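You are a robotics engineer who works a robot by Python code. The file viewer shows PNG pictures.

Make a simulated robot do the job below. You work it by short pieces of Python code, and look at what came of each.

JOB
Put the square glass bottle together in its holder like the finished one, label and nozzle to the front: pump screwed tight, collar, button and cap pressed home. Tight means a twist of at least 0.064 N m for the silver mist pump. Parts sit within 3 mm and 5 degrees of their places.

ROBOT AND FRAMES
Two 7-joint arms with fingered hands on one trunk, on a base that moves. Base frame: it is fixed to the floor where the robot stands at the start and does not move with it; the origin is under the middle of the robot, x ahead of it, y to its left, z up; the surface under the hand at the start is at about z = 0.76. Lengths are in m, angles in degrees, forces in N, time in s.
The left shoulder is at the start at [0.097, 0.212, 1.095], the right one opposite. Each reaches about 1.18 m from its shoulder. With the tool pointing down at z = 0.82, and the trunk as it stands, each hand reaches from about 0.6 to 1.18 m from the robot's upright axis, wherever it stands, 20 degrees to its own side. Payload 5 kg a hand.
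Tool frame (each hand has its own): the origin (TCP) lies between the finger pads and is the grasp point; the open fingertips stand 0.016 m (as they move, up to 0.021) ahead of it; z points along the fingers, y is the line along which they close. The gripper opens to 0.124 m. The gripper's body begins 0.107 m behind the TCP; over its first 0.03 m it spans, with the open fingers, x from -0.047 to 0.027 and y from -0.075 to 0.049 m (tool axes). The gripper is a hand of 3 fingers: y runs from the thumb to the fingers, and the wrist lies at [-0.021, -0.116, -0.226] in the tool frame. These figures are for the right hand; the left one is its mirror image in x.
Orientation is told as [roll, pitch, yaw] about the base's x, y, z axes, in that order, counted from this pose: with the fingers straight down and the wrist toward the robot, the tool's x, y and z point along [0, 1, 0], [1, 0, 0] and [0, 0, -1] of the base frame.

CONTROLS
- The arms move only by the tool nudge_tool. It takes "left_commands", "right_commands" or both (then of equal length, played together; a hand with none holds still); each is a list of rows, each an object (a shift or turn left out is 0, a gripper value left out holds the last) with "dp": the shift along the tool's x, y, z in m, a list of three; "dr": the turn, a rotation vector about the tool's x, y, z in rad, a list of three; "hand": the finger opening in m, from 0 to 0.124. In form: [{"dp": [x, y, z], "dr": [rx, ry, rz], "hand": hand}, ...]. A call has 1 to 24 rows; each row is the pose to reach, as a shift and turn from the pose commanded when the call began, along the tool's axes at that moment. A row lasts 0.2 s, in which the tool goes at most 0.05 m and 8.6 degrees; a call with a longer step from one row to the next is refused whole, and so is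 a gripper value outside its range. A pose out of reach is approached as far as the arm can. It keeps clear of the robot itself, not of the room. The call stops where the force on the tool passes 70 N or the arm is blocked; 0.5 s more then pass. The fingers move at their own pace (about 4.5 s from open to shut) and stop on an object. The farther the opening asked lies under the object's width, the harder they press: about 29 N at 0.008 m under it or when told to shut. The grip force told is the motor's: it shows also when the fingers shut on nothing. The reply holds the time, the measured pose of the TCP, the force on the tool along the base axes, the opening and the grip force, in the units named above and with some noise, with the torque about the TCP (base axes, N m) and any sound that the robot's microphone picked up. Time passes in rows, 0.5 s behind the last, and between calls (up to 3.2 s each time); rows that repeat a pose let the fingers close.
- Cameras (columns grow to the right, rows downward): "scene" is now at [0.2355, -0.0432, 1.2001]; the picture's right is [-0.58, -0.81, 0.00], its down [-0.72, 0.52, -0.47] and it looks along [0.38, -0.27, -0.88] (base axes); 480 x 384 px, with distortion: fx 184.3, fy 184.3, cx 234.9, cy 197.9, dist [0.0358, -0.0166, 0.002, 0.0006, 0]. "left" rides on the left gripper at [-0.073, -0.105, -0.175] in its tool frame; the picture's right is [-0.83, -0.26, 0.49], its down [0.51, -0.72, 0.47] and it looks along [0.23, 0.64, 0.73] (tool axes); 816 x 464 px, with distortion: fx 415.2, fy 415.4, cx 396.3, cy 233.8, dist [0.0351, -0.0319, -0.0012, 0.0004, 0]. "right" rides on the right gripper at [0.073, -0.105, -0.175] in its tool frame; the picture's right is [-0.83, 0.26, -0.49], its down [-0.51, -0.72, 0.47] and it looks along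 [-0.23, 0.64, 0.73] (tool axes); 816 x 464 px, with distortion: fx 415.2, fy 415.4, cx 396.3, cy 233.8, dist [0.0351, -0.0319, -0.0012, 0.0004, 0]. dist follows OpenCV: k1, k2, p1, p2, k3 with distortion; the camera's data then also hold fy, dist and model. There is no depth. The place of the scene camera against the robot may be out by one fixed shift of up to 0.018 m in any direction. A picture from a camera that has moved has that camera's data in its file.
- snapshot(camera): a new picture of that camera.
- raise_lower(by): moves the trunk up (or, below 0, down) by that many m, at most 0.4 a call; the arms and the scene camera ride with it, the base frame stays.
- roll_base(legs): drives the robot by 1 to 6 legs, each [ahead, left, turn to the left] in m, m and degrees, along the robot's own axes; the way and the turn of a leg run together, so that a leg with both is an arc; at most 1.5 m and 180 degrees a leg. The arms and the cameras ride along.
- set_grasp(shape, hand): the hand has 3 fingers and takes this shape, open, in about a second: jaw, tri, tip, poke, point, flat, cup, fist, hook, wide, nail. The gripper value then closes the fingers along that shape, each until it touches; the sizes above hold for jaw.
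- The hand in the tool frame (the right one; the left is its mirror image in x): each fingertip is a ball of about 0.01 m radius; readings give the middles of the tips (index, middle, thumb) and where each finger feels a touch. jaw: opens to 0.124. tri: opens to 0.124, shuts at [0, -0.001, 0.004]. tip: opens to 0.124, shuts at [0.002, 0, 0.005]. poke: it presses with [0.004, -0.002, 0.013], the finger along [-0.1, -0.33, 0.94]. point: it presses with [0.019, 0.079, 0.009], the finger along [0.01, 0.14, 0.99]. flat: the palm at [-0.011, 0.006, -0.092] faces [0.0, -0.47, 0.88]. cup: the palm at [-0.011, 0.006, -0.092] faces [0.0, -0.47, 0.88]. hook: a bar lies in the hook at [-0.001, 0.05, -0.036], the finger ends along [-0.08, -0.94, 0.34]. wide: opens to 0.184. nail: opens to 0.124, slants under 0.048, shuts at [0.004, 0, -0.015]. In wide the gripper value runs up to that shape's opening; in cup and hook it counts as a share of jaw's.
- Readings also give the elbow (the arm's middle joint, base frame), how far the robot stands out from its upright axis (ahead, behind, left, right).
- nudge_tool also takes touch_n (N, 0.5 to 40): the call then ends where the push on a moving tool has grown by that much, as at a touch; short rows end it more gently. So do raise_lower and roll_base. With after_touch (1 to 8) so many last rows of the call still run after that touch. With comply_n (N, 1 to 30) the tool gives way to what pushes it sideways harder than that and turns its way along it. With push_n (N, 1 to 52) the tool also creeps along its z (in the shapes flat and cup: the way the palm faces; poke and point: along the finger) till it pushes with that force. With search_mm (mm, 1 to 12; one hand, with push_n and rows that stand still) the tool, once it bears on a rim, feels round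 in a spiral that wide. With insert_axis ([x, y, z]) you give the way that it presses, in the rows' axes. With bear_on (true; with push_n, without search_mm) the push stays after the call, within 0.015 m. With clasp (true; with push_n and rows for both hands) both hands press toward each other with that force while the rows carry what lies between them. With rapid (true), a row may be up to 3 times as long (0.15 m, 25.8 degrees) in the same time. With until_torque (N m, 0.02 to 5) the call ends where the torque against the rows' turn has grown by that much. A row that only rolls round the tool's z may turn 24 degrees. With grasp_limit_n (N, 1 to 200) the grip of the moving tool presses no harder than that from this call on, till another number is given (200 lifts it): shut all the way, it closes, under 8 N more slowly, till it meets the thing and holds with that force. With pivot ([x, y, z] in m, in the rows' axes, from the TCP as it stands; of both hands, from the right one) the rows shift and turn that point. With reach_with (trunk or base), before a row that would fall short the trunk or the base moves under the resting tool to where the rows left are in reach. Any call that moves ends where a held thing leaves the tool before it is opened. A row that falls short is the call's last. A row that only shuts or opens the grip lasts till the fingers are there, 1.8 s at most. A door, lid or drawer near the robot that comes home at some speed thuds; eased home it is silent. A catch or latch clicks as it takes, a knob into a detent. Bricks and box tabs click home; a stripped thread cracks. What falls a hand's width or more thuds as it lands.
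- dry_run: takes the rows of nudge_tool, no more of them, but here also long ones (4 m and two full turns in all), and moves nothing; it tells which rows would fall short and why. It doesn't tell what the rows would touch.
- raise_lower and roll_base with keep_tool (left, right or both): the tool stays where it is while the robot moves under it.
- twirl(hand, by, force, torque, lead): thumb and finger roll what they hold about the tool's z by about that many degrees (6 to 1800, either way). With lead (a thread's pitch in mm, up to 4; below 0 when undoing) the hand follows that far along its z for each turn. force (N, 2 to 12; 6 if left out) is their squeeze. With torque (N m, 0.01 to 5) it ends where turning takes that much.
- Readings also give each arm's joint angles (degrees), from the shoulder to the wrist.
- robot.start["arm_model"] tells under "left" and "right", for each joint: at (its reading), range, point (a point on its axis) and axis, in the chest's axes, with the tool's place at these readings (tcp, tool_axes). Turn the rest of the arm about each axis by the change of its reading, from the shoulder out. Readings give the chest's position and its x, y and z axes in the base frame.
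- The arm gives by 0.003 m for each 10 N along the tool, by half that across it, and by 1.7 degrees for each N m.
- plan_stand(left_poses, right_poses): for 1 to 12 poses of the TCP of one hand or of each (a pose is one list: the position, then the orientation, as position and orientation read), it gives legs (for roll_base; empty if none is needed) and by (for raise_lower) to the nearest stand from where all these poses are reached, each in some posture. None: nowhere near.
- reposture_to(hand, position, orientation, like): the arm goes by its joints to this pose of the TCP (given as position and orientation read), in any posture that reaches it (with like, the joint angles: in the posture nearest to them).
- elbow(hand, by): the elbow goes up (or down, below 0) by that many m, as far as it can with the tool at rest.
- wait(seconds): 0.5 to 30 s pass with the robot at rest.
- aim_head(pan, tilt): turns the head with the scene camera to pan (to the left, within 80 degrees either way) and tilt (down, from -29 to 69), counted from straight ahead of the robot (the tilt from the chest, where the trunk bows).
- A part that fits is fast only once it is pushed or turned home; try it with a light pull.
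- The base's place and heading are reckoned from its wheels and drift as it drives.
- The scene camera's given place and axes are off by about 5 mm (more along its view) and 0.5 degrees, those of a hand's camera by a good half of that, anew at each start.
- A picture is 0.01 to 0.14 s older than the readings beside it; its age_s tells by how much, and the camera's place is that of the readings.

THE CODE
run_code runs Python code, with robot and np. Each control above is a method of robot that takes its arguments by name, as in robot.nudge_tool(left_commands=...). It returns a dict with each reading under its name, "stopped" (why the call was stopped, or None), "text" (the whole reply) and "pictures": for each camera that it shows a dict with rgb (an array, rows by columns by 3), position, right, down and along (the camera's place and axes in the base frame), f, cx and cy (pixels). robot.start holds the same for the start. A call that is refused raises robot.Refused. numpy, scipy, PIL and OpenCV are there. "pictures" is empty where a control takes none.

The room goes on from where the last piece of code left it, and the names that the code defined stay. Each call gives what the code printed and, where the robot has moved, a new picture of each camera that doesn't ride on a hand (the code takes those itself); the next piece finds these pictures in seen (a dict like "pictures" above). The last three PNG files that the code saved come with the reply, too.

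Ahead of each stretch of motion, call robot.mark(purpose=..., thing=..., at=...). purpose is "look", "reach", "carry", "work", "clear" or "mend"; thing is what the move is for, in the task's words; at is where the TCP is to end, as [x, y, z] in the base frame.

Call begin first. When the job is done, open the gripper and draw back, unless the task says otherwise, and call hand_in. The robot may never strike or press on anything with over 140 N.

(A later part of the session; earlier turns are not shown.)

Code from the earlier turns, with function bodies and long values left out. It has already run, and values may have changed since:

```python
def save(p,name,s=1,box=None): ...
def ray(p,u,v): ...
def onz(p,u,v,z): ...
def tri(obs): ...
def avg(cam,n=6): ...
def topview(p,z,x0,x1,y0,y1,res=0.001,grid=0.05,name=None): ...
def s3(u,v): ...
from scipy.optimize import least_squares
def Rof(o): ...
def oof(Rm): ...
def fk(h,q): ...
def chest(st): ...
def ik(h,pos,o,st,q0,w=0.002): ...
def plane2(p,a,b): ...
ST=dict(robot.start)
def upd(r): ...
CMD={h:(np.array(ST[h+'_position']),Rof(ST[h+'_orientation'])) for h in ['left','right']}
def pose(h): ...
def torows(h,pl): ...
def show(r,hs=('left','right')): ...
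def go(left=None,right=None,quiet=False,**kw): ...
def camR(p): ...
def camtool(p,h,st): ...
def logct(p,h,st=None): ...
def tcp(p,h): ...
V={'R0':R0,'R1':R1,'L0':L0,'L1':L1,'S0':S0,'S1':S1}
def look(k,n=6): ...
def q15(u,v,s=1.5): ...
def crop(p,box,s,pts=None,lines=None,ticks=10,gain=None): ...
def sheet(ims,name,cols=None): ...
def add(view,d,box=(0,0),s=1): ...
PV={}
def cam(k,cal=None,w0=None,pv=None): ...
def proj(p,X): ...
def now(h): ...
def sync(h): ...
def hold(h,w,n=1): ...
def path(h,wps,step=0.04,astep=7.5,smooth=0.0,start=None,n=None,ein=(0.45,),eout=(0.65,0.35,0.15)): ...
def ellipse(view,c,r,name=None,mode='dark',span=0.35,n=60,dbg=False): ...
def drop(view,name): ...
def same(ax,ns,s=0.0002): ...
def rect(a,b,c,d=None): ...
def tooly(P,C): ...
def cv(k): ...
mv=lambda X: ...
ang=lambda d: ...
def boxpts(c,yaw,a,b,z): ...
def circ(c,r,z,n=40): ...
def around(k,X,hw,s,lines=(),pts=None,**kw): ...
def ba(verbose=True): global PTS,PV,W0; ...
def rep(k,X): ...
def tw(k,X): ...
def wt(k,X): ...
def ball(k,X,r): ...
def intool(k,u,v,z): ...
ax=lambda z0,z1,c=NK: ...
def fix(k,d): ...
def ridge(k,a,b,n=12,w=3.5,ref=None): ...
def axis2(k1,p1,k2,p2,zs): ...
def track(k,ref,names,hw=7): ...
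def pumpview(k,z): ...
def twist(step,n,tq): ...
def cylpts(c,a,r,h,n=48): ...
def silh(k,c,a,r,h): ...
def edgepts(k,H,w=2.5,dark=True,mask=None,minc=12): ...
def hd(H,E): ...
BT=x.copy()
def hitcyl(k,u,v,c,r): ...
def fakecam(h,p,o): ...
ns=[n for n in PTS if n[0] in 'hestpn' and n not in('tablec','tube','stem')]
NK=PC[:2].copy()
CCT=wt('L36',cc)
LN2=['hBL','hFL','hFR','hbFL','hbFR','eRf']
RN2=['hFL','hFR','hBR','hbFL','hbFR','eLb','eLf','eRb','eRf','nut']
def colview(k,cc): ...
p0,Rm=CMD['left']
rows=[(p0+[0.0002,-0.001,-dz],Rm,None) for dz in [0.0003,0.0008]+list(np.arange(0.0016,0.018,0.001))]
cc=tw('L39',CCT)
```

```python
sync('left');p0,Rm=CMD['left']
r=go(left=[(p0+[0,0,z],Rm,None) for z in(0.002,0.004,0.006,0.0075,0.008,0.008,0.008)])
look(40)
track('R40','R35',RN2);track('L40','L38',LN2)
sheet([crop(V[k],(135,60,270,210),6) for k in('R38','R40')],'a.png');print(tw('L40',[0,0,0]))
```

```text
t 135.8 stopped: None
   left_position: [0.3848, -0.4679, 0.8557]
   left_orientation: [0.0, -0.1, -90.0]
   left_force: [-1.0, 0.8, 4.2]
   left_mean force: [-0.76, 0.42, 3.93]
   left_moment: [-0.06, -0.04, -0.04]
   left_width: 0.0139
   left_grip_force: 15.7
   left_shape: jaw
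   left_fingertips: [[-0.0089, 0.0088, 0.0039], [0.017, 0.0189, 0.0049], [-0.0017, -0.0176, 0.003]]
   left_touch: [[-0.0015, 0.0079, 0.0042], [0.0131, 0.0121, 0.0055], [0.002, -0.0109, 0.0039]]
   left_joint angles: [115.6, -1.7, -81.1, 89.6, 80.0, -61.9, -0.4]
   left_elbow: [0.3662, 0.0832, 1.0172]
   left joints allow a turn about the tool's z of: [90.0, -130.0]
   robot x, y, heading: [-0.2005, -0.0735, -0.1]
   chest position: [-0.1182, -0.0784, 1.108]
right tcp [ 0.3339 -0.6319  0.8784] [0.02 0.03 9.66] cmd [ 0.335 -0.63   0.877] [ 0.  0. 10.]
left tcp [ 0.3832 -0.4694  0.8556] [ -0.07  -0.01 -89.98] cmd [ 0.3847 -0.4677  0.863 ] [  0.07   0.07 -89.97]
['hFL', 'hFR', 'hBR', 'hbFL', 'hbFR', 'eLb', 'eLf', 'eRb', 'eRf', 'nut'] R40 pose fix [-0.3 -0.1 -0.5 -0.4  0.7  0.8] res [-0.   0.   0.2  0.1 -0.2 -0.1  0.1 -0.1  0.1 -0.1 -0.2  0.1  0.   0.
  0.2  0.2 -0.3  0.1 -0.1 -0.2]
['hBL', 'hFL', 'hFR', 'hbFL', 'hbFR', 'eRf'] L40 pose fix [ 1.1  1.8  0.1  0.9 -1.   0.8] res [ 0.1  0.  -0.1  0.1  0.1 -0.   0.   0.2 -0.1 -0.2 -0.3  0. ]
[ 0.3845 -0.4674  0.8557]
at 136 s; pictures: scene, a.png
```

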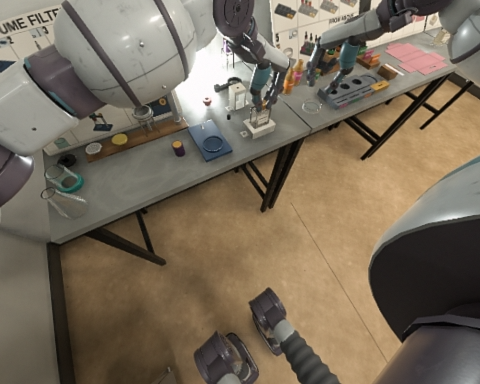

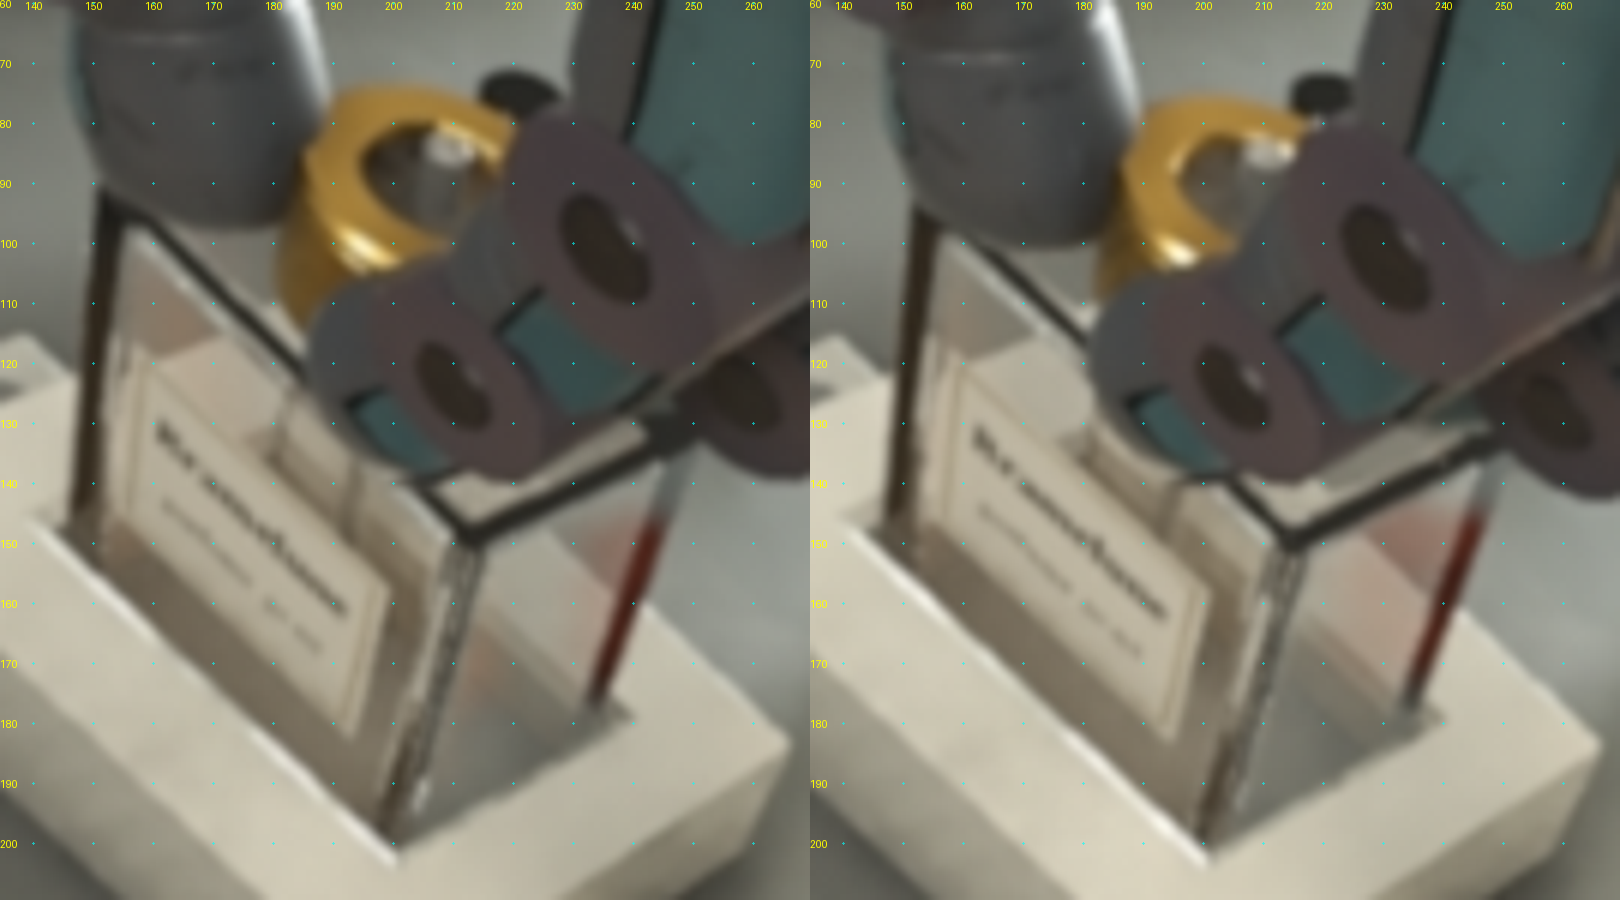

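```python
p0,Rm=CMD['left']
r=go(left=[(p0+[-0.0003,0,z],Rm,None) for z in(0.002,0.004,0.0058,0.0062,0.0062,0.0062)])
look(41)
track('R41','R35',RN2);track('L41','L38',LN2)
sheet([crop(V[k],(135,60,270,210),6) for k in('R40','R41')],'a.png');print(tw('L41',[0,0,0]))
```

```text
t 137.1 stopped: None
   left_position: [0.3849, -0.4687, 0.859]
   left_orientation: [-0.1, 0.0, -90.0]
   left_force: [0.5, -0.4, -1.7]
   left_mean force: [0.1, -0.03, -1.67]
   left_moment: [0.0, -0.04, -0.02]
   left_width: 0.0137
   left_grip_force: 14.9
   left_shape: jaw
   left_fingertips: [[-0.0088, 0.0099, 0.0038], [0.017, 0.0189, 0.0049], [-0.0017, -0.0176, 0.003]]
   left_touch: [[-0.0017, 0.0071, 0.0031], [0.0127, 0.0138, 0.0046], [0.0021, -0.0095, 0.0023]]
   left_joint angles: [115.8, -1.8, -80.8, 89.5, 80.2, -62.3, -0.2]
   left_elbow: [0.3699, 0.0834, 1.0183]
   left joints allow a turn about the tool's z of: [90.0, -130.0]
   robot x, y, heading: [-0.2004, -0.0735, -0.1]
   chest position: [-0.1177, -0.0788, 1.1079]
right tcp [ 0.3343 -0.6323  0.8779] [0.04 0.05 9.66] cmd [ 0.335 -0.63   0.877] [ 0.  0. 10.]
left tcp [ 0.3849 -0.4693  0.8599] [ -0.22   0.06 -89.89] cmd [ 0.3844 -0.4677  0.8692] [  0.07   0.07 -89.97]
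['hFL', 'hFR', 'hBR', 'hbFL', 'hbFR', 'eLb', 'eLf', 'eRb', 'eRf', 'nut'] R41 pose fix [-0.3  0.1 -0.6 -0.3  0.7  0.5] res [-0.1  0.1  0.1  0.  -0.1  0.1 -0.1 -0.2  0.3  0.  -0.1  0.1  0.2  0.
 -0.   0.  -0.3 -0.2  0.1 -0.1]
['hBL', 'hFL', 'hFR', 'hbFL', 'hbFR', 'eRf'] L41 pose fix [-0.3  0.9 -0.6  1.5  0.2 -0.5] res [-0.2  0.   0.1  0.1  0.2 -0.1 -0.2 -0.3  0.3  0.4  0.   0. ]
[ 0.3846 -0.4681  0.8591]
at 137 s; pictures: scene, a.png
```

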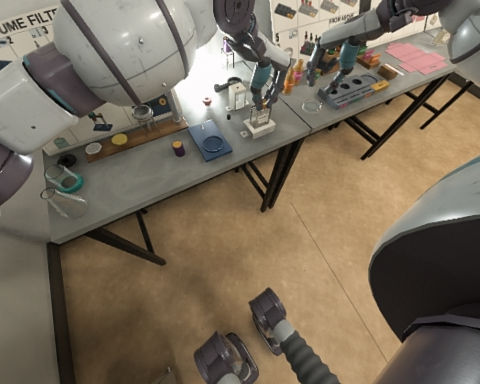

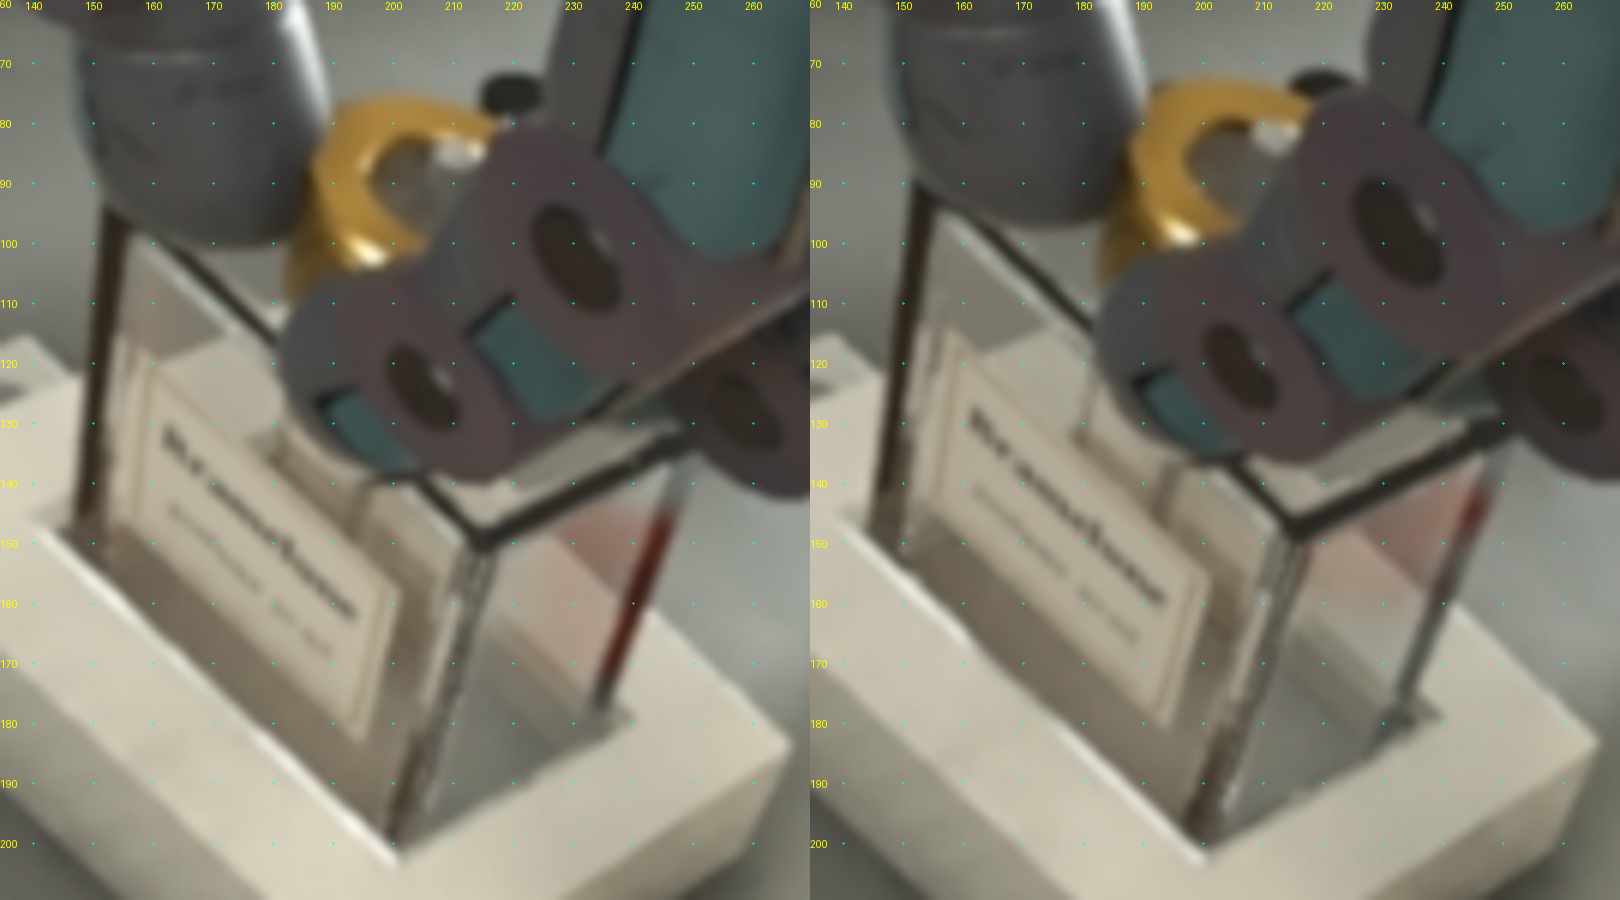

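```python
CMD['left']=(np.array([0.3849,-0.4696,0.8595]),Rof([-0.05,0,-90]))
p0,Rm=CMD['left'];p1=p0+[0,0.0003,-0.0037]
r=go(left=[(p0+[0,0,-0.002],Rm,None),(p1,Rm,None)],quiet=True);print(r['left_force'])
robot.mark(purpose='clear',thing='collar',at=[0.43,-0.43,0.892])
pl=hold('left',0.036)+path('left',[(p1+[0,0,0.033],[0,0,-89],0.036),([0.43,-0.43,0.892],[0,0,-60],0.036)],step=0.02,smooth=0.5,eout=(0.5,))
r=go(left=pl)
robot.mark(purpose='reach',thing='button',at=[BT[0],BT[1]+0.002,0.7745])
r=upd(robot.set_grasp(shape='tip',hand='left'))
RB=Rof([0,-3,-8]);BTT=np.array([-0.0018,0.0,0.0044])
G=np.r_[BT[:2],0.7701]-RB@BTT;print(G)
pl=path('left',[(G+[-0.004,0.004,0.105],[0,-3,-10],0.024),(G+[0,0,0.025],RB,0.024)],step=0.016,astep=6.5,smooth=0.8)
print(len(pl),robot.dry_run(left_commands=torows('left',pl))['text'])
r=go(left=pl)
look(42)
track('R42','R35',RN2);track('L42','L1',['red','pBR','pBL','wFR'])
save(V['L42'],'l.png',1.5);crop(V['R42'],(130,0,370,210),6).save('r.png')
around('L42',BT[:3],60,10,cylpts(BT[:3],[0,0,1],BT[3],BT[4]),pts=[PTS[n] for n in ns]).save('a.png')
```

```text
[0.2, -0.2, -0.5]
t 140.9 stopped: None
   left_position: [0.4299, -0.4297, 0.8923]
   left_orientation: [-0.1, -0.2, -59.9]
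   left_force: [1.0, -0.2, 0.4]
   left_moment: [0.0, 0.03, 0.03]
   left_width: 0.0361
   left_grip_force: 0.0
   left_shape: jaw
   left_fingertips: [[-0.0089, 0.0278, 0.0052], [0.0159, 0.0285, 0.0042], [-0.0003, -0.0286, 0.0028]]
   left_joint angles: [123.8, 3.0, -85.4, 96.1, 67.1, -63.9, 37.4]
   left_elbow: [0.3775, 0.1224, 1.0824]
   left joints allow a turn about the tool's z of: [130.0, -120.0]
   robot x, y, heading: [-0.2005, -0.0735, -0.1]
   chest position: [-0.1177, -0.0778, 1.1063]
[ 0.4925 -0.4143  0.7745]
16 every row is in reach
left fingertips at the last pose, as now bent (base frame): [[0.56, -0.423, 0.8], [0.488, -0.399, 0.854], [0.423, -0.403, 0.795]]
t 145.5 stopped: None
   left_position: [0.4928, -0.4136, 0.8]
   left_orientation: [-0.1, -2.8, -7.8]
   left_force: [-0.3, 0.3, 0.8]
   left_moment: [0.04, 0.0, -0.03]
   left_width: 0.0239
   left_grip_force: 0.1
   left_shape: tip
   left_fingertips: [[-0.0015, 0.0213, 0.0055], [0.0132, -0.0051, -0.0565], [0.0003, -0.0222, 0.004]]
   left_joint angles: [120.1, -3.6, -93.5, 90.9, 44.4, -85.7, 89.7]
   left_elbow: [0.3701, 0.0691, 1.0476]
   left joints allow a turn about the tool's z of: [170.0, -80.0]
   robot x, y, heading: [-0.2005, -0.0735, -0.1]
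   chest position: [-0.1176, -0.0777, 1.1067]
right tcp [ 0.3342 -0.6323  0.8781] [0.03 0.06 9.66] cmd [ 0.335 -0.63   0.877] [ 0.  0. 10.]
left tcp [ 0.4923 -0.4137  0.8004] [-0.1  -2.77 -7.81] cmd [ 0.4925 -0.4143  0.7995] [ 0. -3. -8.]
['hFL', 'hFR', 'hBR', 'hbFL', 'hbFR', 'eLb', 'eLf', 'eRb', 'eRf', 'nut'] R42 pose fix [-0.4  0.1 -0.5 -0.4  0.7  0.5] res [-0.2  0.2  0.1 -0.1 -0.1  0.1  0.  -0.3  0.1  0.1 -0.2  0.2  0.2  0.
  0.1 -0.  -0.2 -0.   0.  -0.1]
[]
at 146 s; pictures: scene, l.png, r.png, a.png
```

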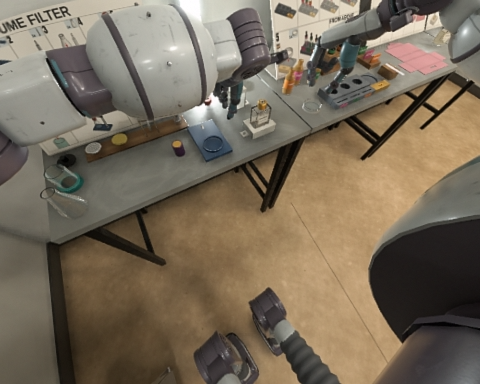

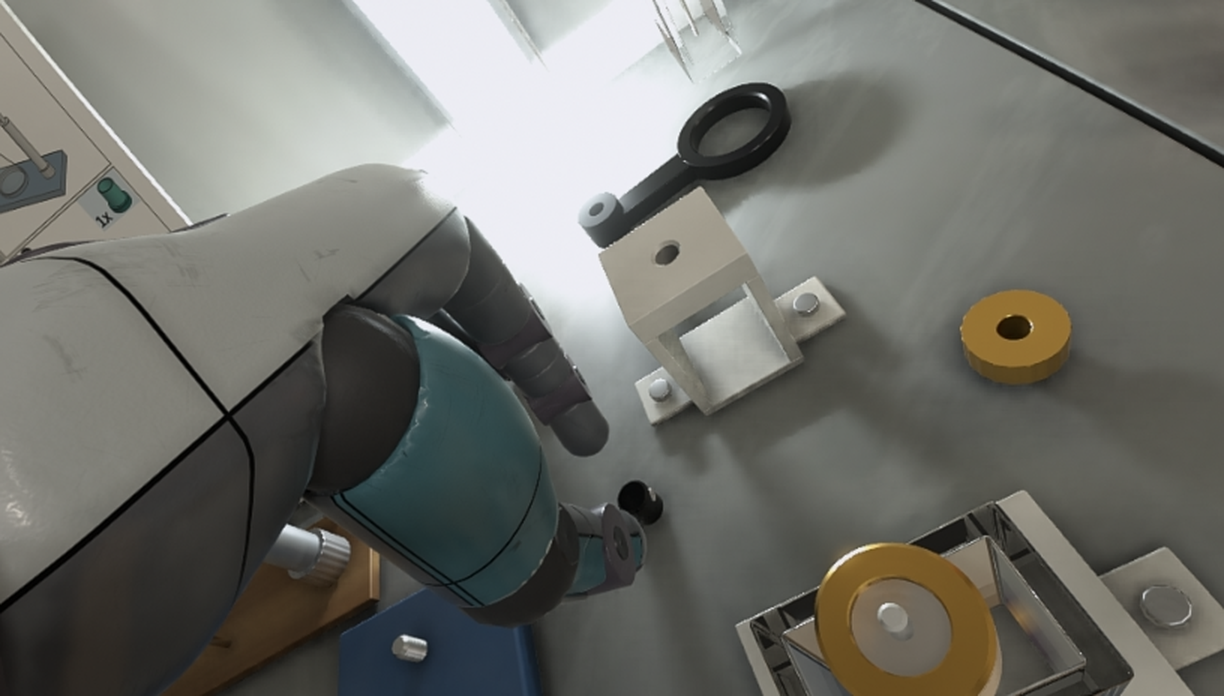

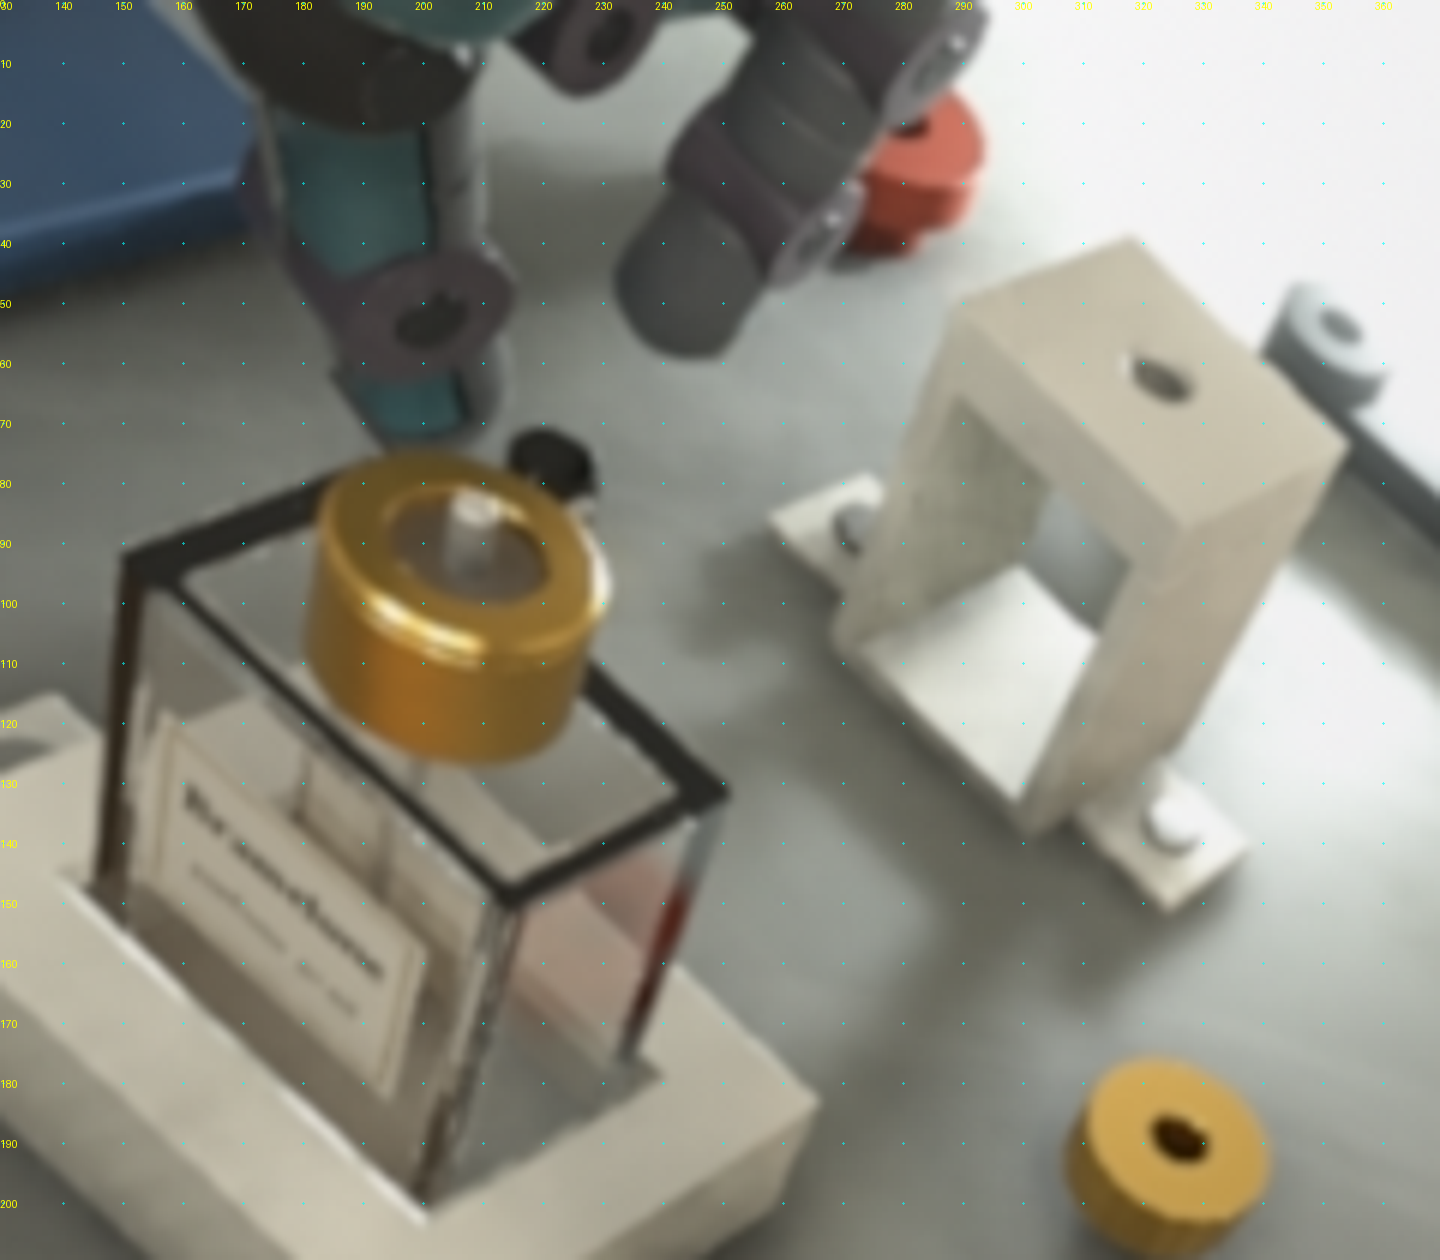

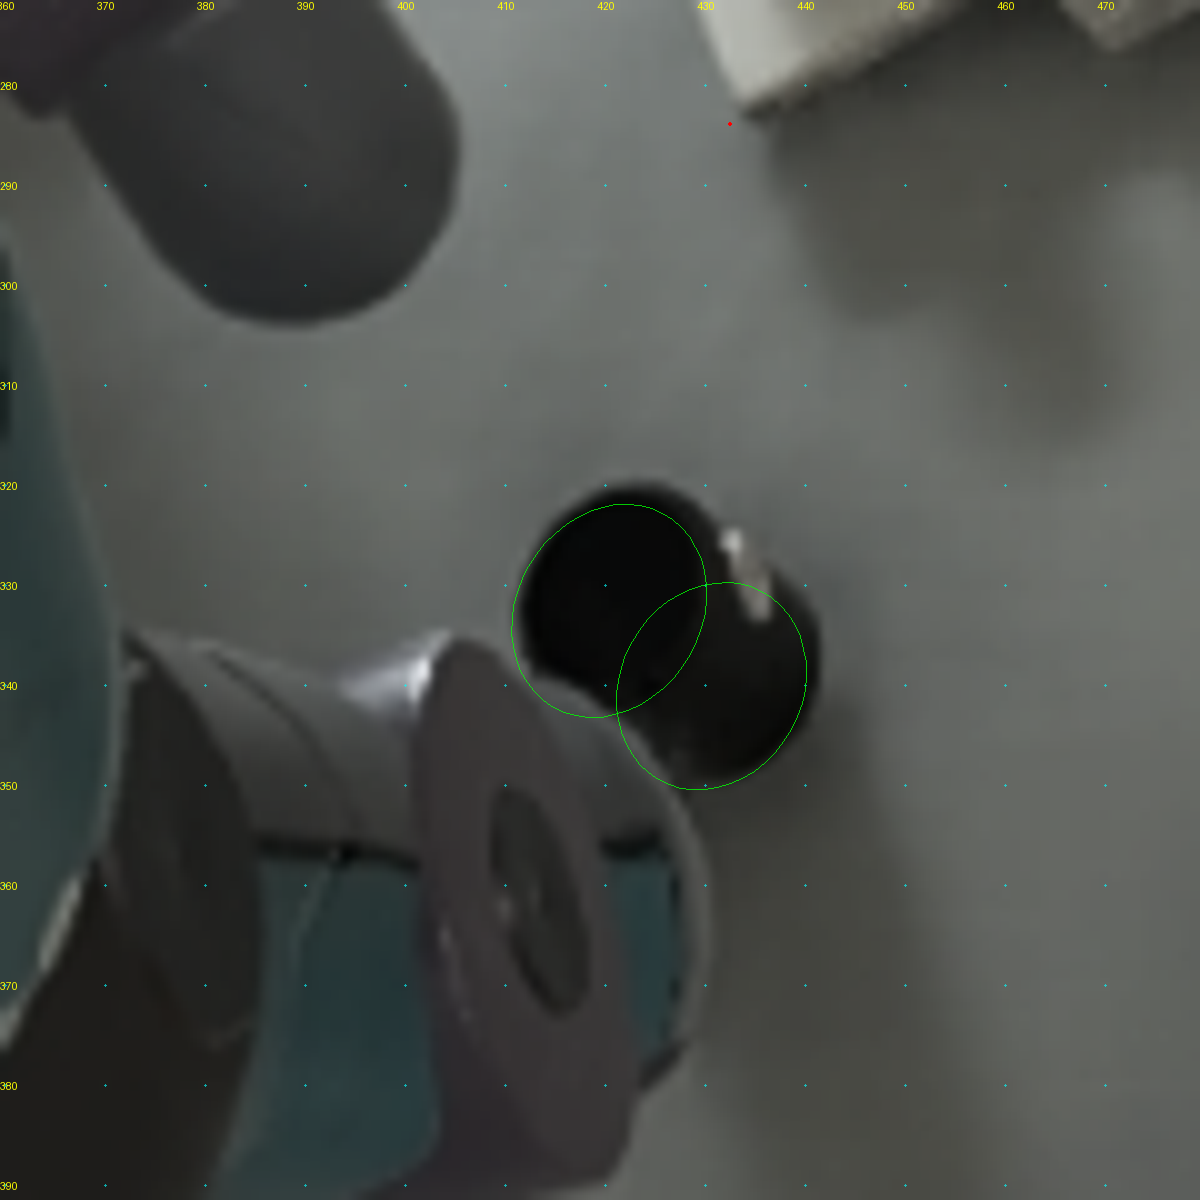

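```python
d=dict(sBL=(598,255),sBR=(701,185),sFR=(748,254),sFL=(628,328),tLb=(634,383),tLf=(650,423),tRb=(816,276),tRf=(846,314),nut=(1014,326),hBR=(1025,490),hBL=(735,625),eRb=(1165,546))
d={k:q15(*v) for k,v in d.items()}
crop(V['L42'],(385,112,580,295),7,pts=list(d.values())).save('a.png')
crop(V['L42'],(475,180,800,464),5,pts=list(d.values()),ticks=20).save('b.png')
fix('L42',d)
```

```text
L42 pose fix [ 0.5  1.1 -0.4  1.1  2.9  0.2] res [ 0.1 -0.7 -0.5  0.9 -0.4 -0.2  1.1 -0.8  0.4 -0.2  0.6  0.9 -0.5 -0.
 -0.4  0.1  0.6  1.8 -1.  -0.7 -0.3  0.2  0.7  0.1]
at 146 s; pictures: a.png, b.png
```

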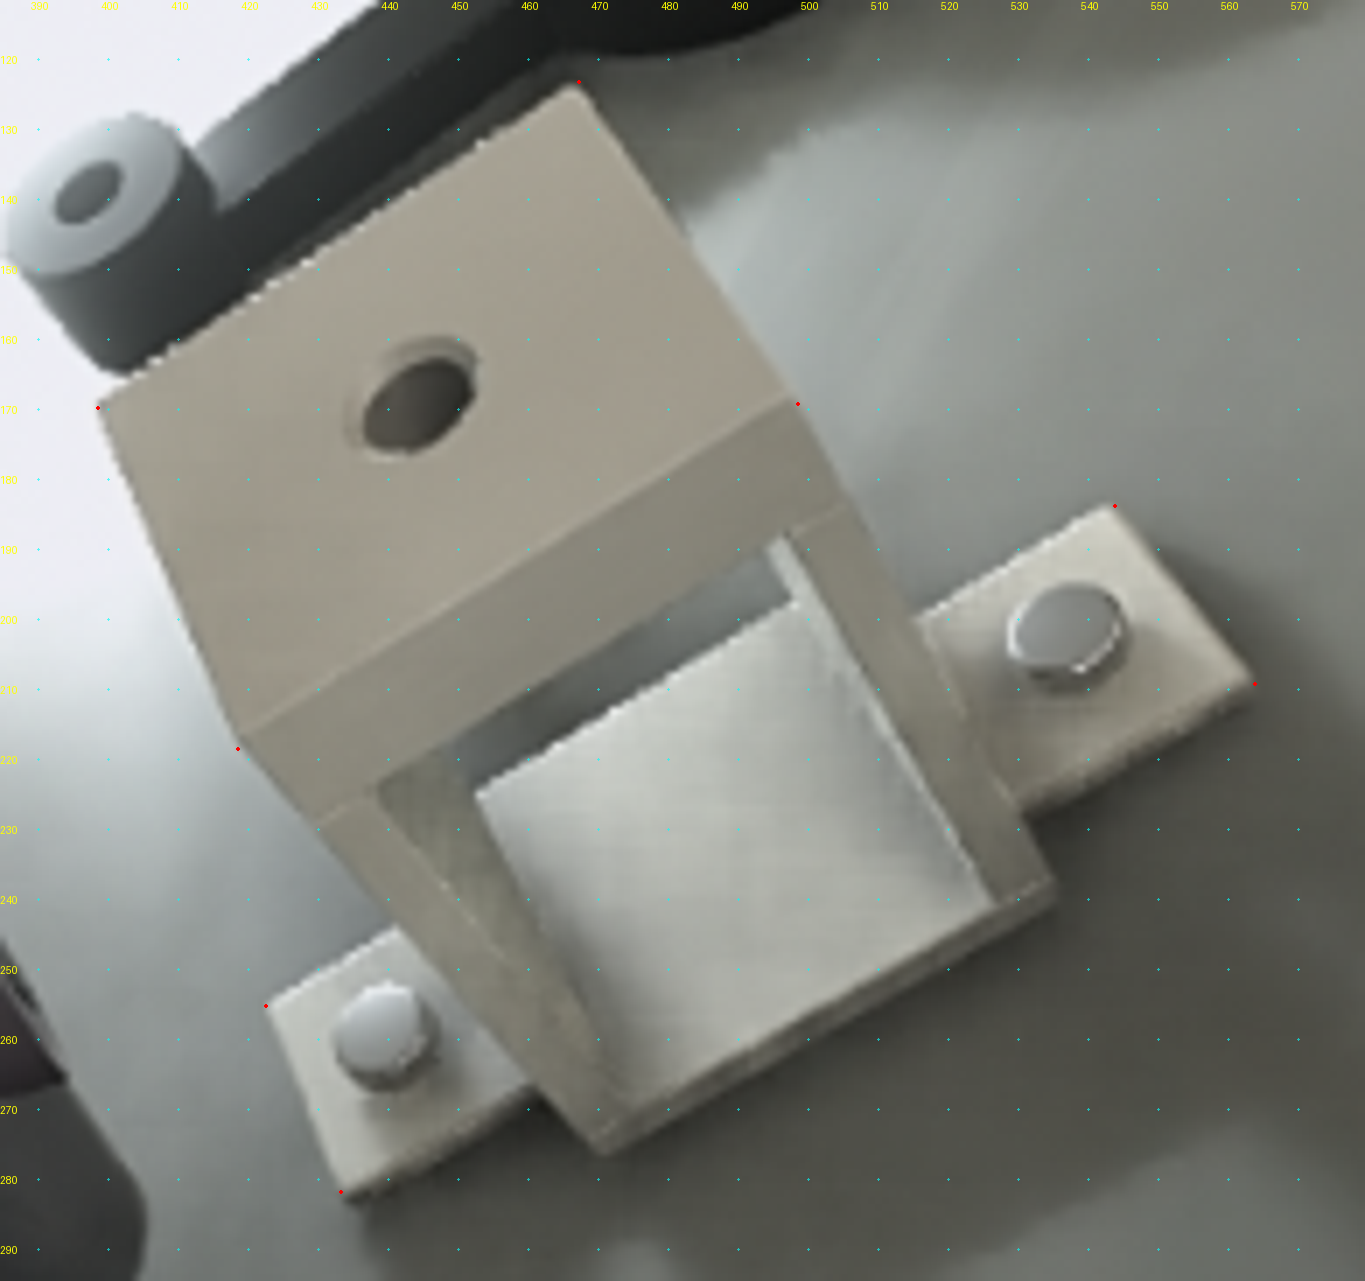

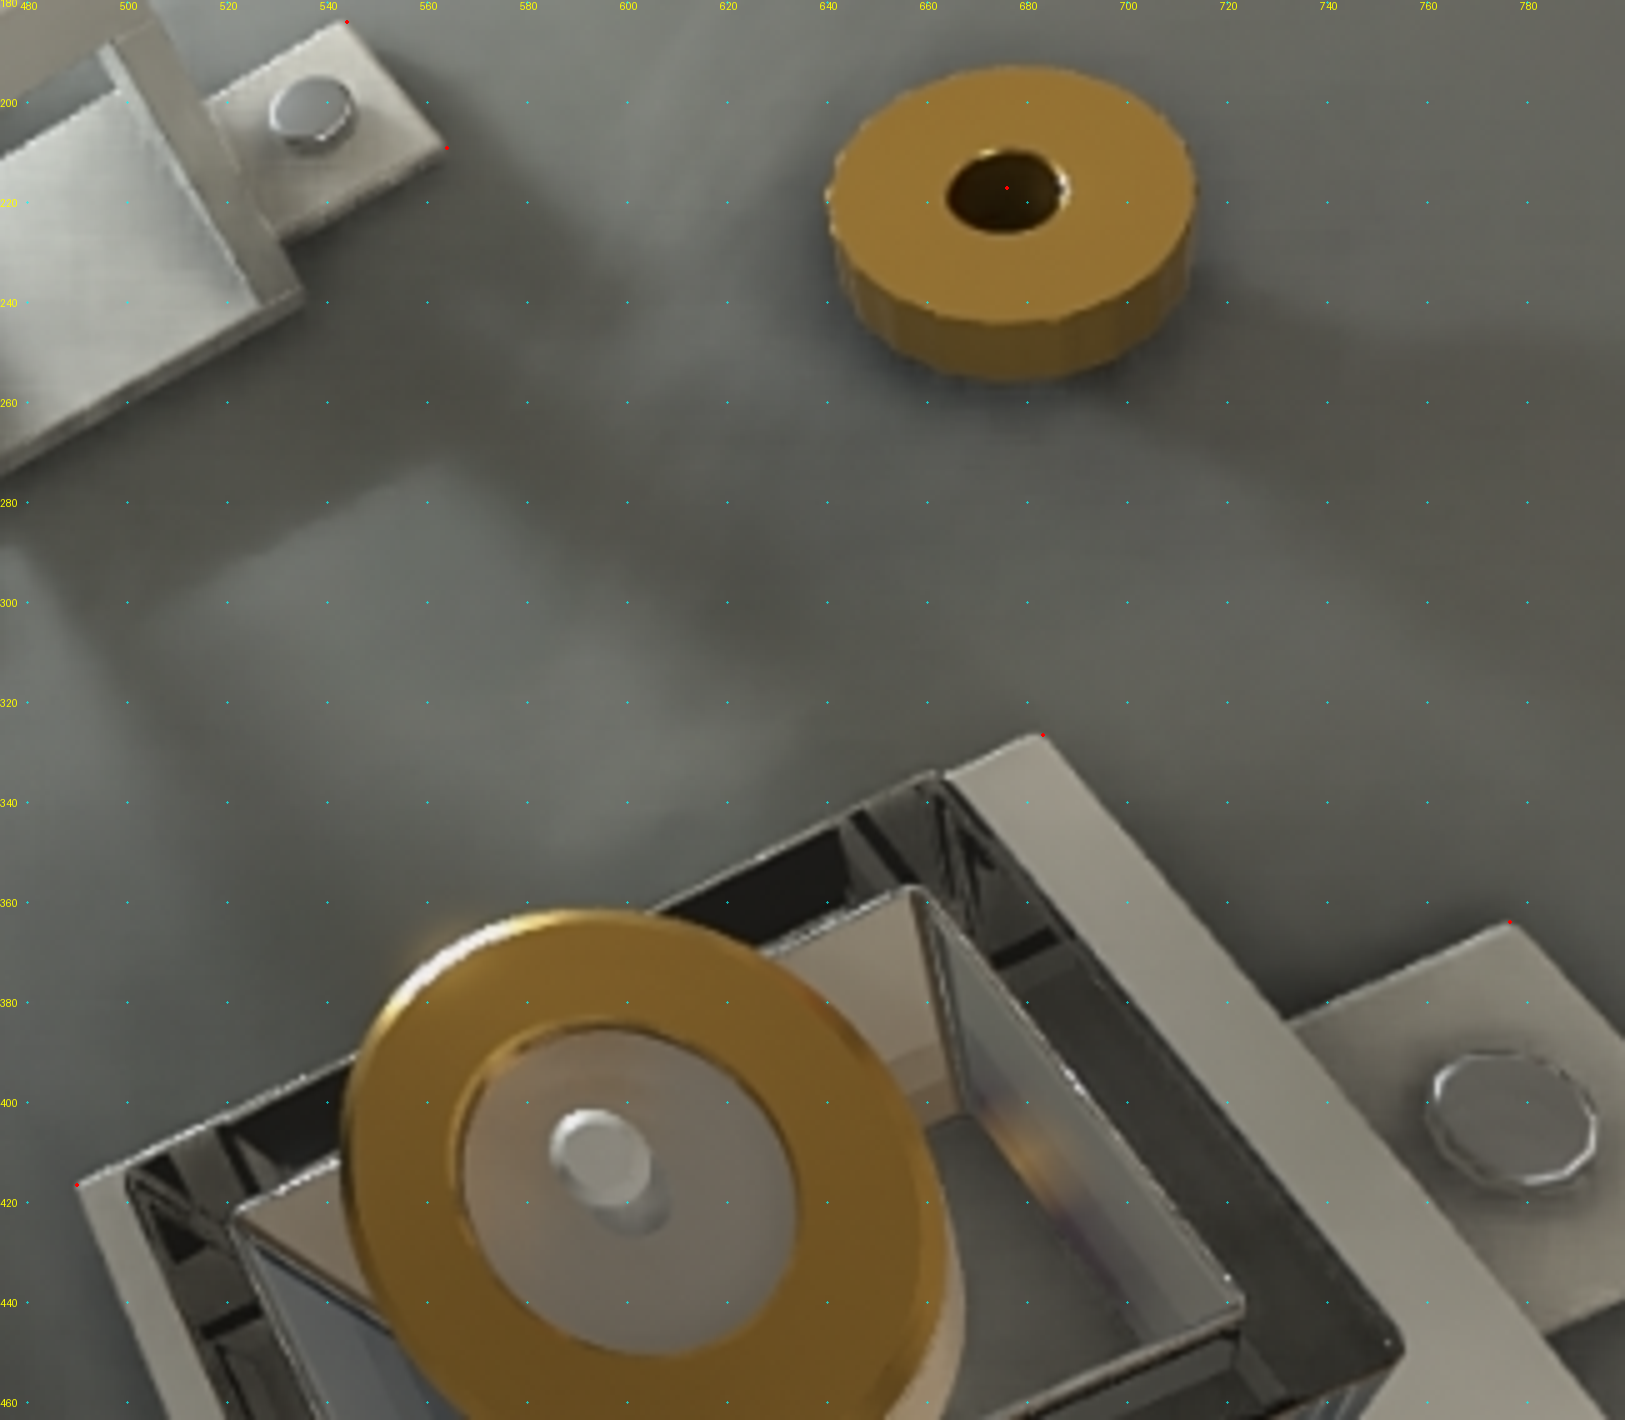

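```python
d.update(sBL=(398.2,169),sBR=(466.5,123),sFR=(497.8,167.6),sFL=(418.7,217.3),tRb=(542.8,183.2),tRf=(563.3,208),nut=(676,217.5),hBR=(682.2,325.6))
add('L42',d);add('L42',dict(stem2=(594.5,411.3),shole=(443.2,168.3)))
add('L36',dict(hFR=(477.8,297.9),eRf=(457.6,293.2),hbFR=(489.3,310.5),hFL=(516,418),hbFL=(527.3,424),hBL=(423.4,445.8)))
add('R35',dict(hFL=(104.3,139.2),hFR=(198.7,227.9),hBR=(266.8,183.2),hbFL=(105.3,163),hbFR=(193.6,245.3),eRb=(262,230.7),eRf=(238.4,249),eLf=(108.8,126.8),eLb=(139,114.8)))
add('R42',dict(hBR=(266.3,182.8),sFL=(288.6,49.7),sBL=(318,38.5),sBR=(354.5,73.2),sFR=(327.5,88),tLf=(257.2,85.8),tRb=(338,140.6),tRf=(324.2,151.2),nut=(326.2,189.3),shole=(322.7,62.8),stem2=(208.4,84.4),eLb=(138.3,114.6)))
ba(False)
hc=np.mean([PTS[n] for n in('hBL','hBR','hFR','hFL')],0);HY=ang(PTS['hBR']-PTS['hBL']+PTS['hFR']-PTS['hFL'])+90
print(hc,HY,PTS['stem2'],PTS['hbFL'],PV['L42'],PV['R42'])
x=BT.copy();ks=['R0','R1','R2','R8','R12','L13','R17','L42'];mk={'L42':lambda u,v:(v<337 or u>429) and not(u>430 and v<329)}
for it in range(3):
    E={k:edgepts(k,silh(k,x[:3],[0,0,1],x[3],x[4]),mask=mk.get(k)) for k in ks}
    rr=least_squares(lambda x:np.concatenate([hd(silh(k,x[:3],[0,0,1],x[3],x[4]),E[k]) for k in ks]),x,x_scale=.001,diff_step=1e-4,loss='soft_l1',f_scale=.3);x=rr.x
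print('button',x,np.std(rr.fun));BT=x.copy()
nz,e=tri([(cv('R0'),162.2,270),(cv('R1'),200.9,108.8),(cv('R2'),345.8,252.8),(cv('R35'),226.2,85),(cv('L42'),434,328.9)]);print(nz,e,ang(nz-BT[:3]),np.linalg.norm((nz-BT[:3])[:2]))
print('in tool',wt('L42',BT[:3]),tw('L42',[0,0,0]))
tips=tw('L42',ST['left_fingertips'])
sheet([around(k,BT[:3]-[0,0,.006],22,16,cylpts(BT[:3],[0,0,1],BT[3],BT[4]),pts=[nz],gain=(0,200,.6),ticks=5) for k in('L42','R35')]+[around(k,tips[[0,2]].mean(0),58,6,[ball(k,tips[0],.0092),ball(k,tips[2],.0104)],gain=(0,200,.7)) for k in('L42','R42')],'c.png',2)
```

```text
cal [ 0.     -0.0012  0.0027  0.0014 -0.0013  0.004  -0.0005 -0.0002 -0.0012
  0.0002  0.0028  0.     -0.0009  0.0012  0.0022] 
sd [0.0009 0.0009 0.0012 0.0014 0.0014 0.0011 0.0009 0.0009 0.0012 0.0013
 0.0014 0.0012 0.0011 0.001  0.0016] rms 0.2906251652162519
big ('L2', 'bA') [-0.2  1.3]
big ('R1', 'red') [ 1.  -1.1]
[ 0.3944 -0.4678  0.7853] -7.104595232421985 [ 0.3945 -0.4682  0.8615] [ 0.3678 -0.4225  0.7594] [ 0.0001  0.0005 -0.0007  0.0005  0.0011  0.0001] [-0.0003 -0.0001 -0.0005 -0.0002  0.0009 -0.0002]
button [ 0.493  -0.4167  0.7727  0.0062  0.0132] 0.3609706372552085
[ 0.4914 -0.4226  0.769 ] [array([0.3, 0.2]), array([ 0. , -0.1]), array([-0. , -0.1]), array([0.1, 0.1]), array([-0.3,  0.5])] -104.4334271658327 0.0061061332306186645
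in tool [-0.0035 -0.0001  0.027 ] [ 0.4922 -0.4131  0.7996]
at 146 s; pictures: c.png
```

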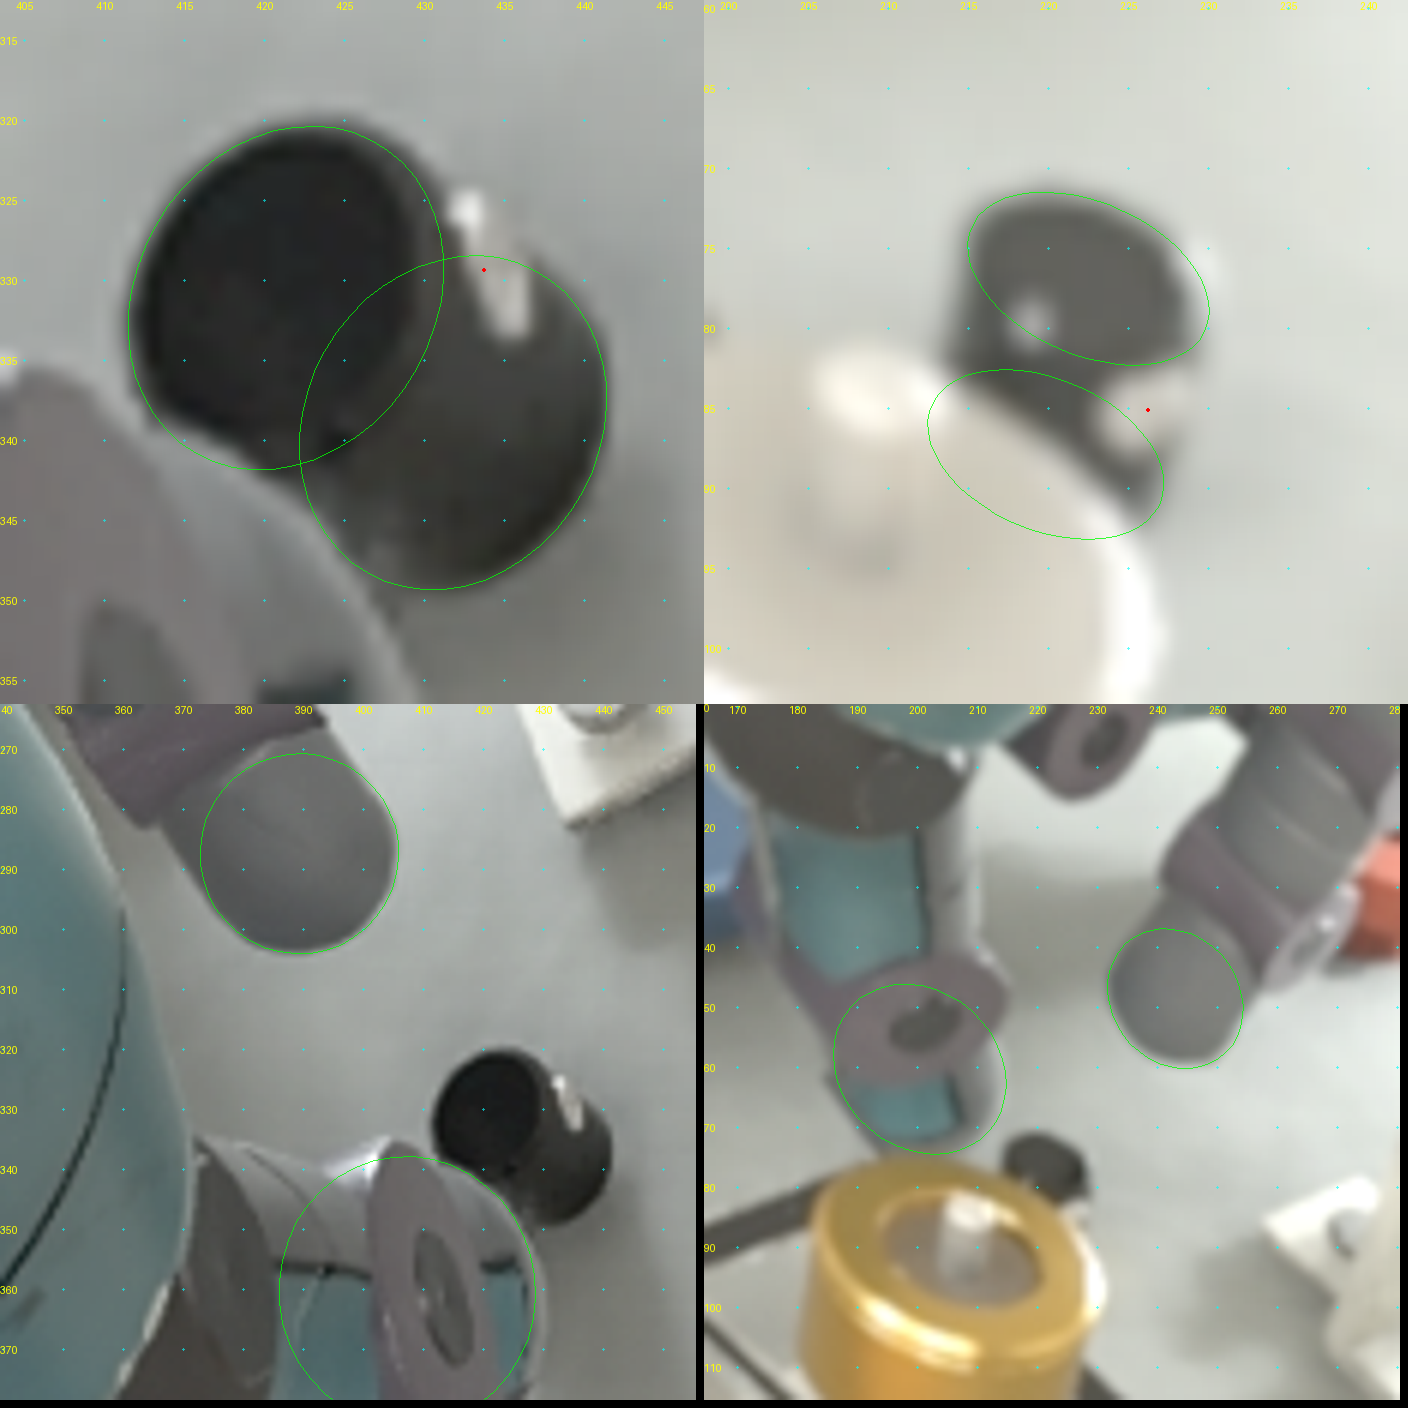

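```python
p0,Rm=CMD['left']
r=go(left=path('left',[(p0+[0.0006,-0.0017,-0.008],Rm,0.020),(p0+[0.0006,-0.0017,-0.0242],Rm,0.020)],step=0.007,ein=(),eout=(0.6,0.3,0.12)))
look(43)
BN=['sBL','sBR','sFR','sFL','tLb','tLf','tRb','tRf','nut','hBR','hBL','shole']
track('R43','R42',RN2);track('L43','L42',BN)
print('in tool',wt('L43',BT[:3]),wt('L43',np.r_[BT[:2],0.7705]),tw('L43',[0,0,0]))
tips=tw('L43',ST['left_fingertips']);print(tips)
sheet([around(k,BT[:3],45,9,[ball(k,tips[0],.0092),ball(k,tips[2],.0104),*cylpts(BT[:3],[0,0,1],BT[3],BT[4])],gain=(0,200,.7)) for k in('L43','R43')],'c.png',2)
```

```text
t 146.8 stopped: None
   left_position: [0.4935, -0.4134, 0.7771]
   left_orientation: [-0.2, -2.8, -7.9]
   left_force: [0.2, 0.3, 1.8]
   left_moment: [0.02, 0.05, -0.01]
   left_width: 0.0197
   left_grip_force: 0.0
   left_shape: tip
   left_fingertips: [[-0.0024, 0.0187, 0.0048], [0.0132, -0.0038, -0.0557], [0.0, -0.0204, 0.0034]]
   left_touch: [-, -, [-0.0051, -0.0242, 0.0157]]
   left_joint angles: [116.0, -3.7, -92.0, 90.0, 40.4, -86.4, 88.0]
   left_elbow: [0.3681, 0.0649, 1.0148]
   left joints allow a turn about the tool's z of: [170.0, -80.0]
   robot x, y, heading: [-0.2004, -0.0735, -0.1]
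   chest position: [-0.1176, -0.0777, 1.1063]
right tcp [ 0.334  -0.6323  0.8782] [0.03 0.05 9.66] cmd [ 0.335 -0.63   0.877] [ 0.  0. 10.]
left tcp [ 0.4938 -0.4143  0.7781] [-0.07 -2.77 -7.83] cmd [ 0.4931 -0.416   0.7753] [ 0. -3. -8.]
['hFL', 'hFR', 'hBR', 'hbFL', 'hbFR', 'eLb', 'eLf', 'eRb', 'eRf', 'nut'] R43 pose fix [-0.3 -0.1 -0.5 -0.2  0.7 -0.1] res [ 0.  -0.1  0.1  0.1 -0.1 -0.  -0.   0.  -0.   0.  -0.   0.   0.1  0.
 -0.   0.  -0.  -0.  -0.1  0. ]
['sBL', 'sFR', 'sFL', 'tLb', 'tLf', 'tRb', 'tRf', 'hBR', 'shole'] L43 pose fix [-0.2  0.2 -1.  -0.3 -0.2  0.7] res [-0.1 -0.3  0.1  0.3  0.1  0.4 -0.   0.  -0.1  0.   0.2 -0.1 -0.3 -0.4
  0.  -0.1  0.1  0.1]
in tool [-0.0027 -0.0004  0.0044] [-0.0027 -0.0005  0.0065] [ 0.4935 -0.4141  0.777 ]
[[ 0.5119 -0.419   0.7732]
 [ 0.4889 -0.4     0.8325]
 [ 0.4735 -0.4113  0.7727]]
at 147 s; pictures: scene, c.png
```

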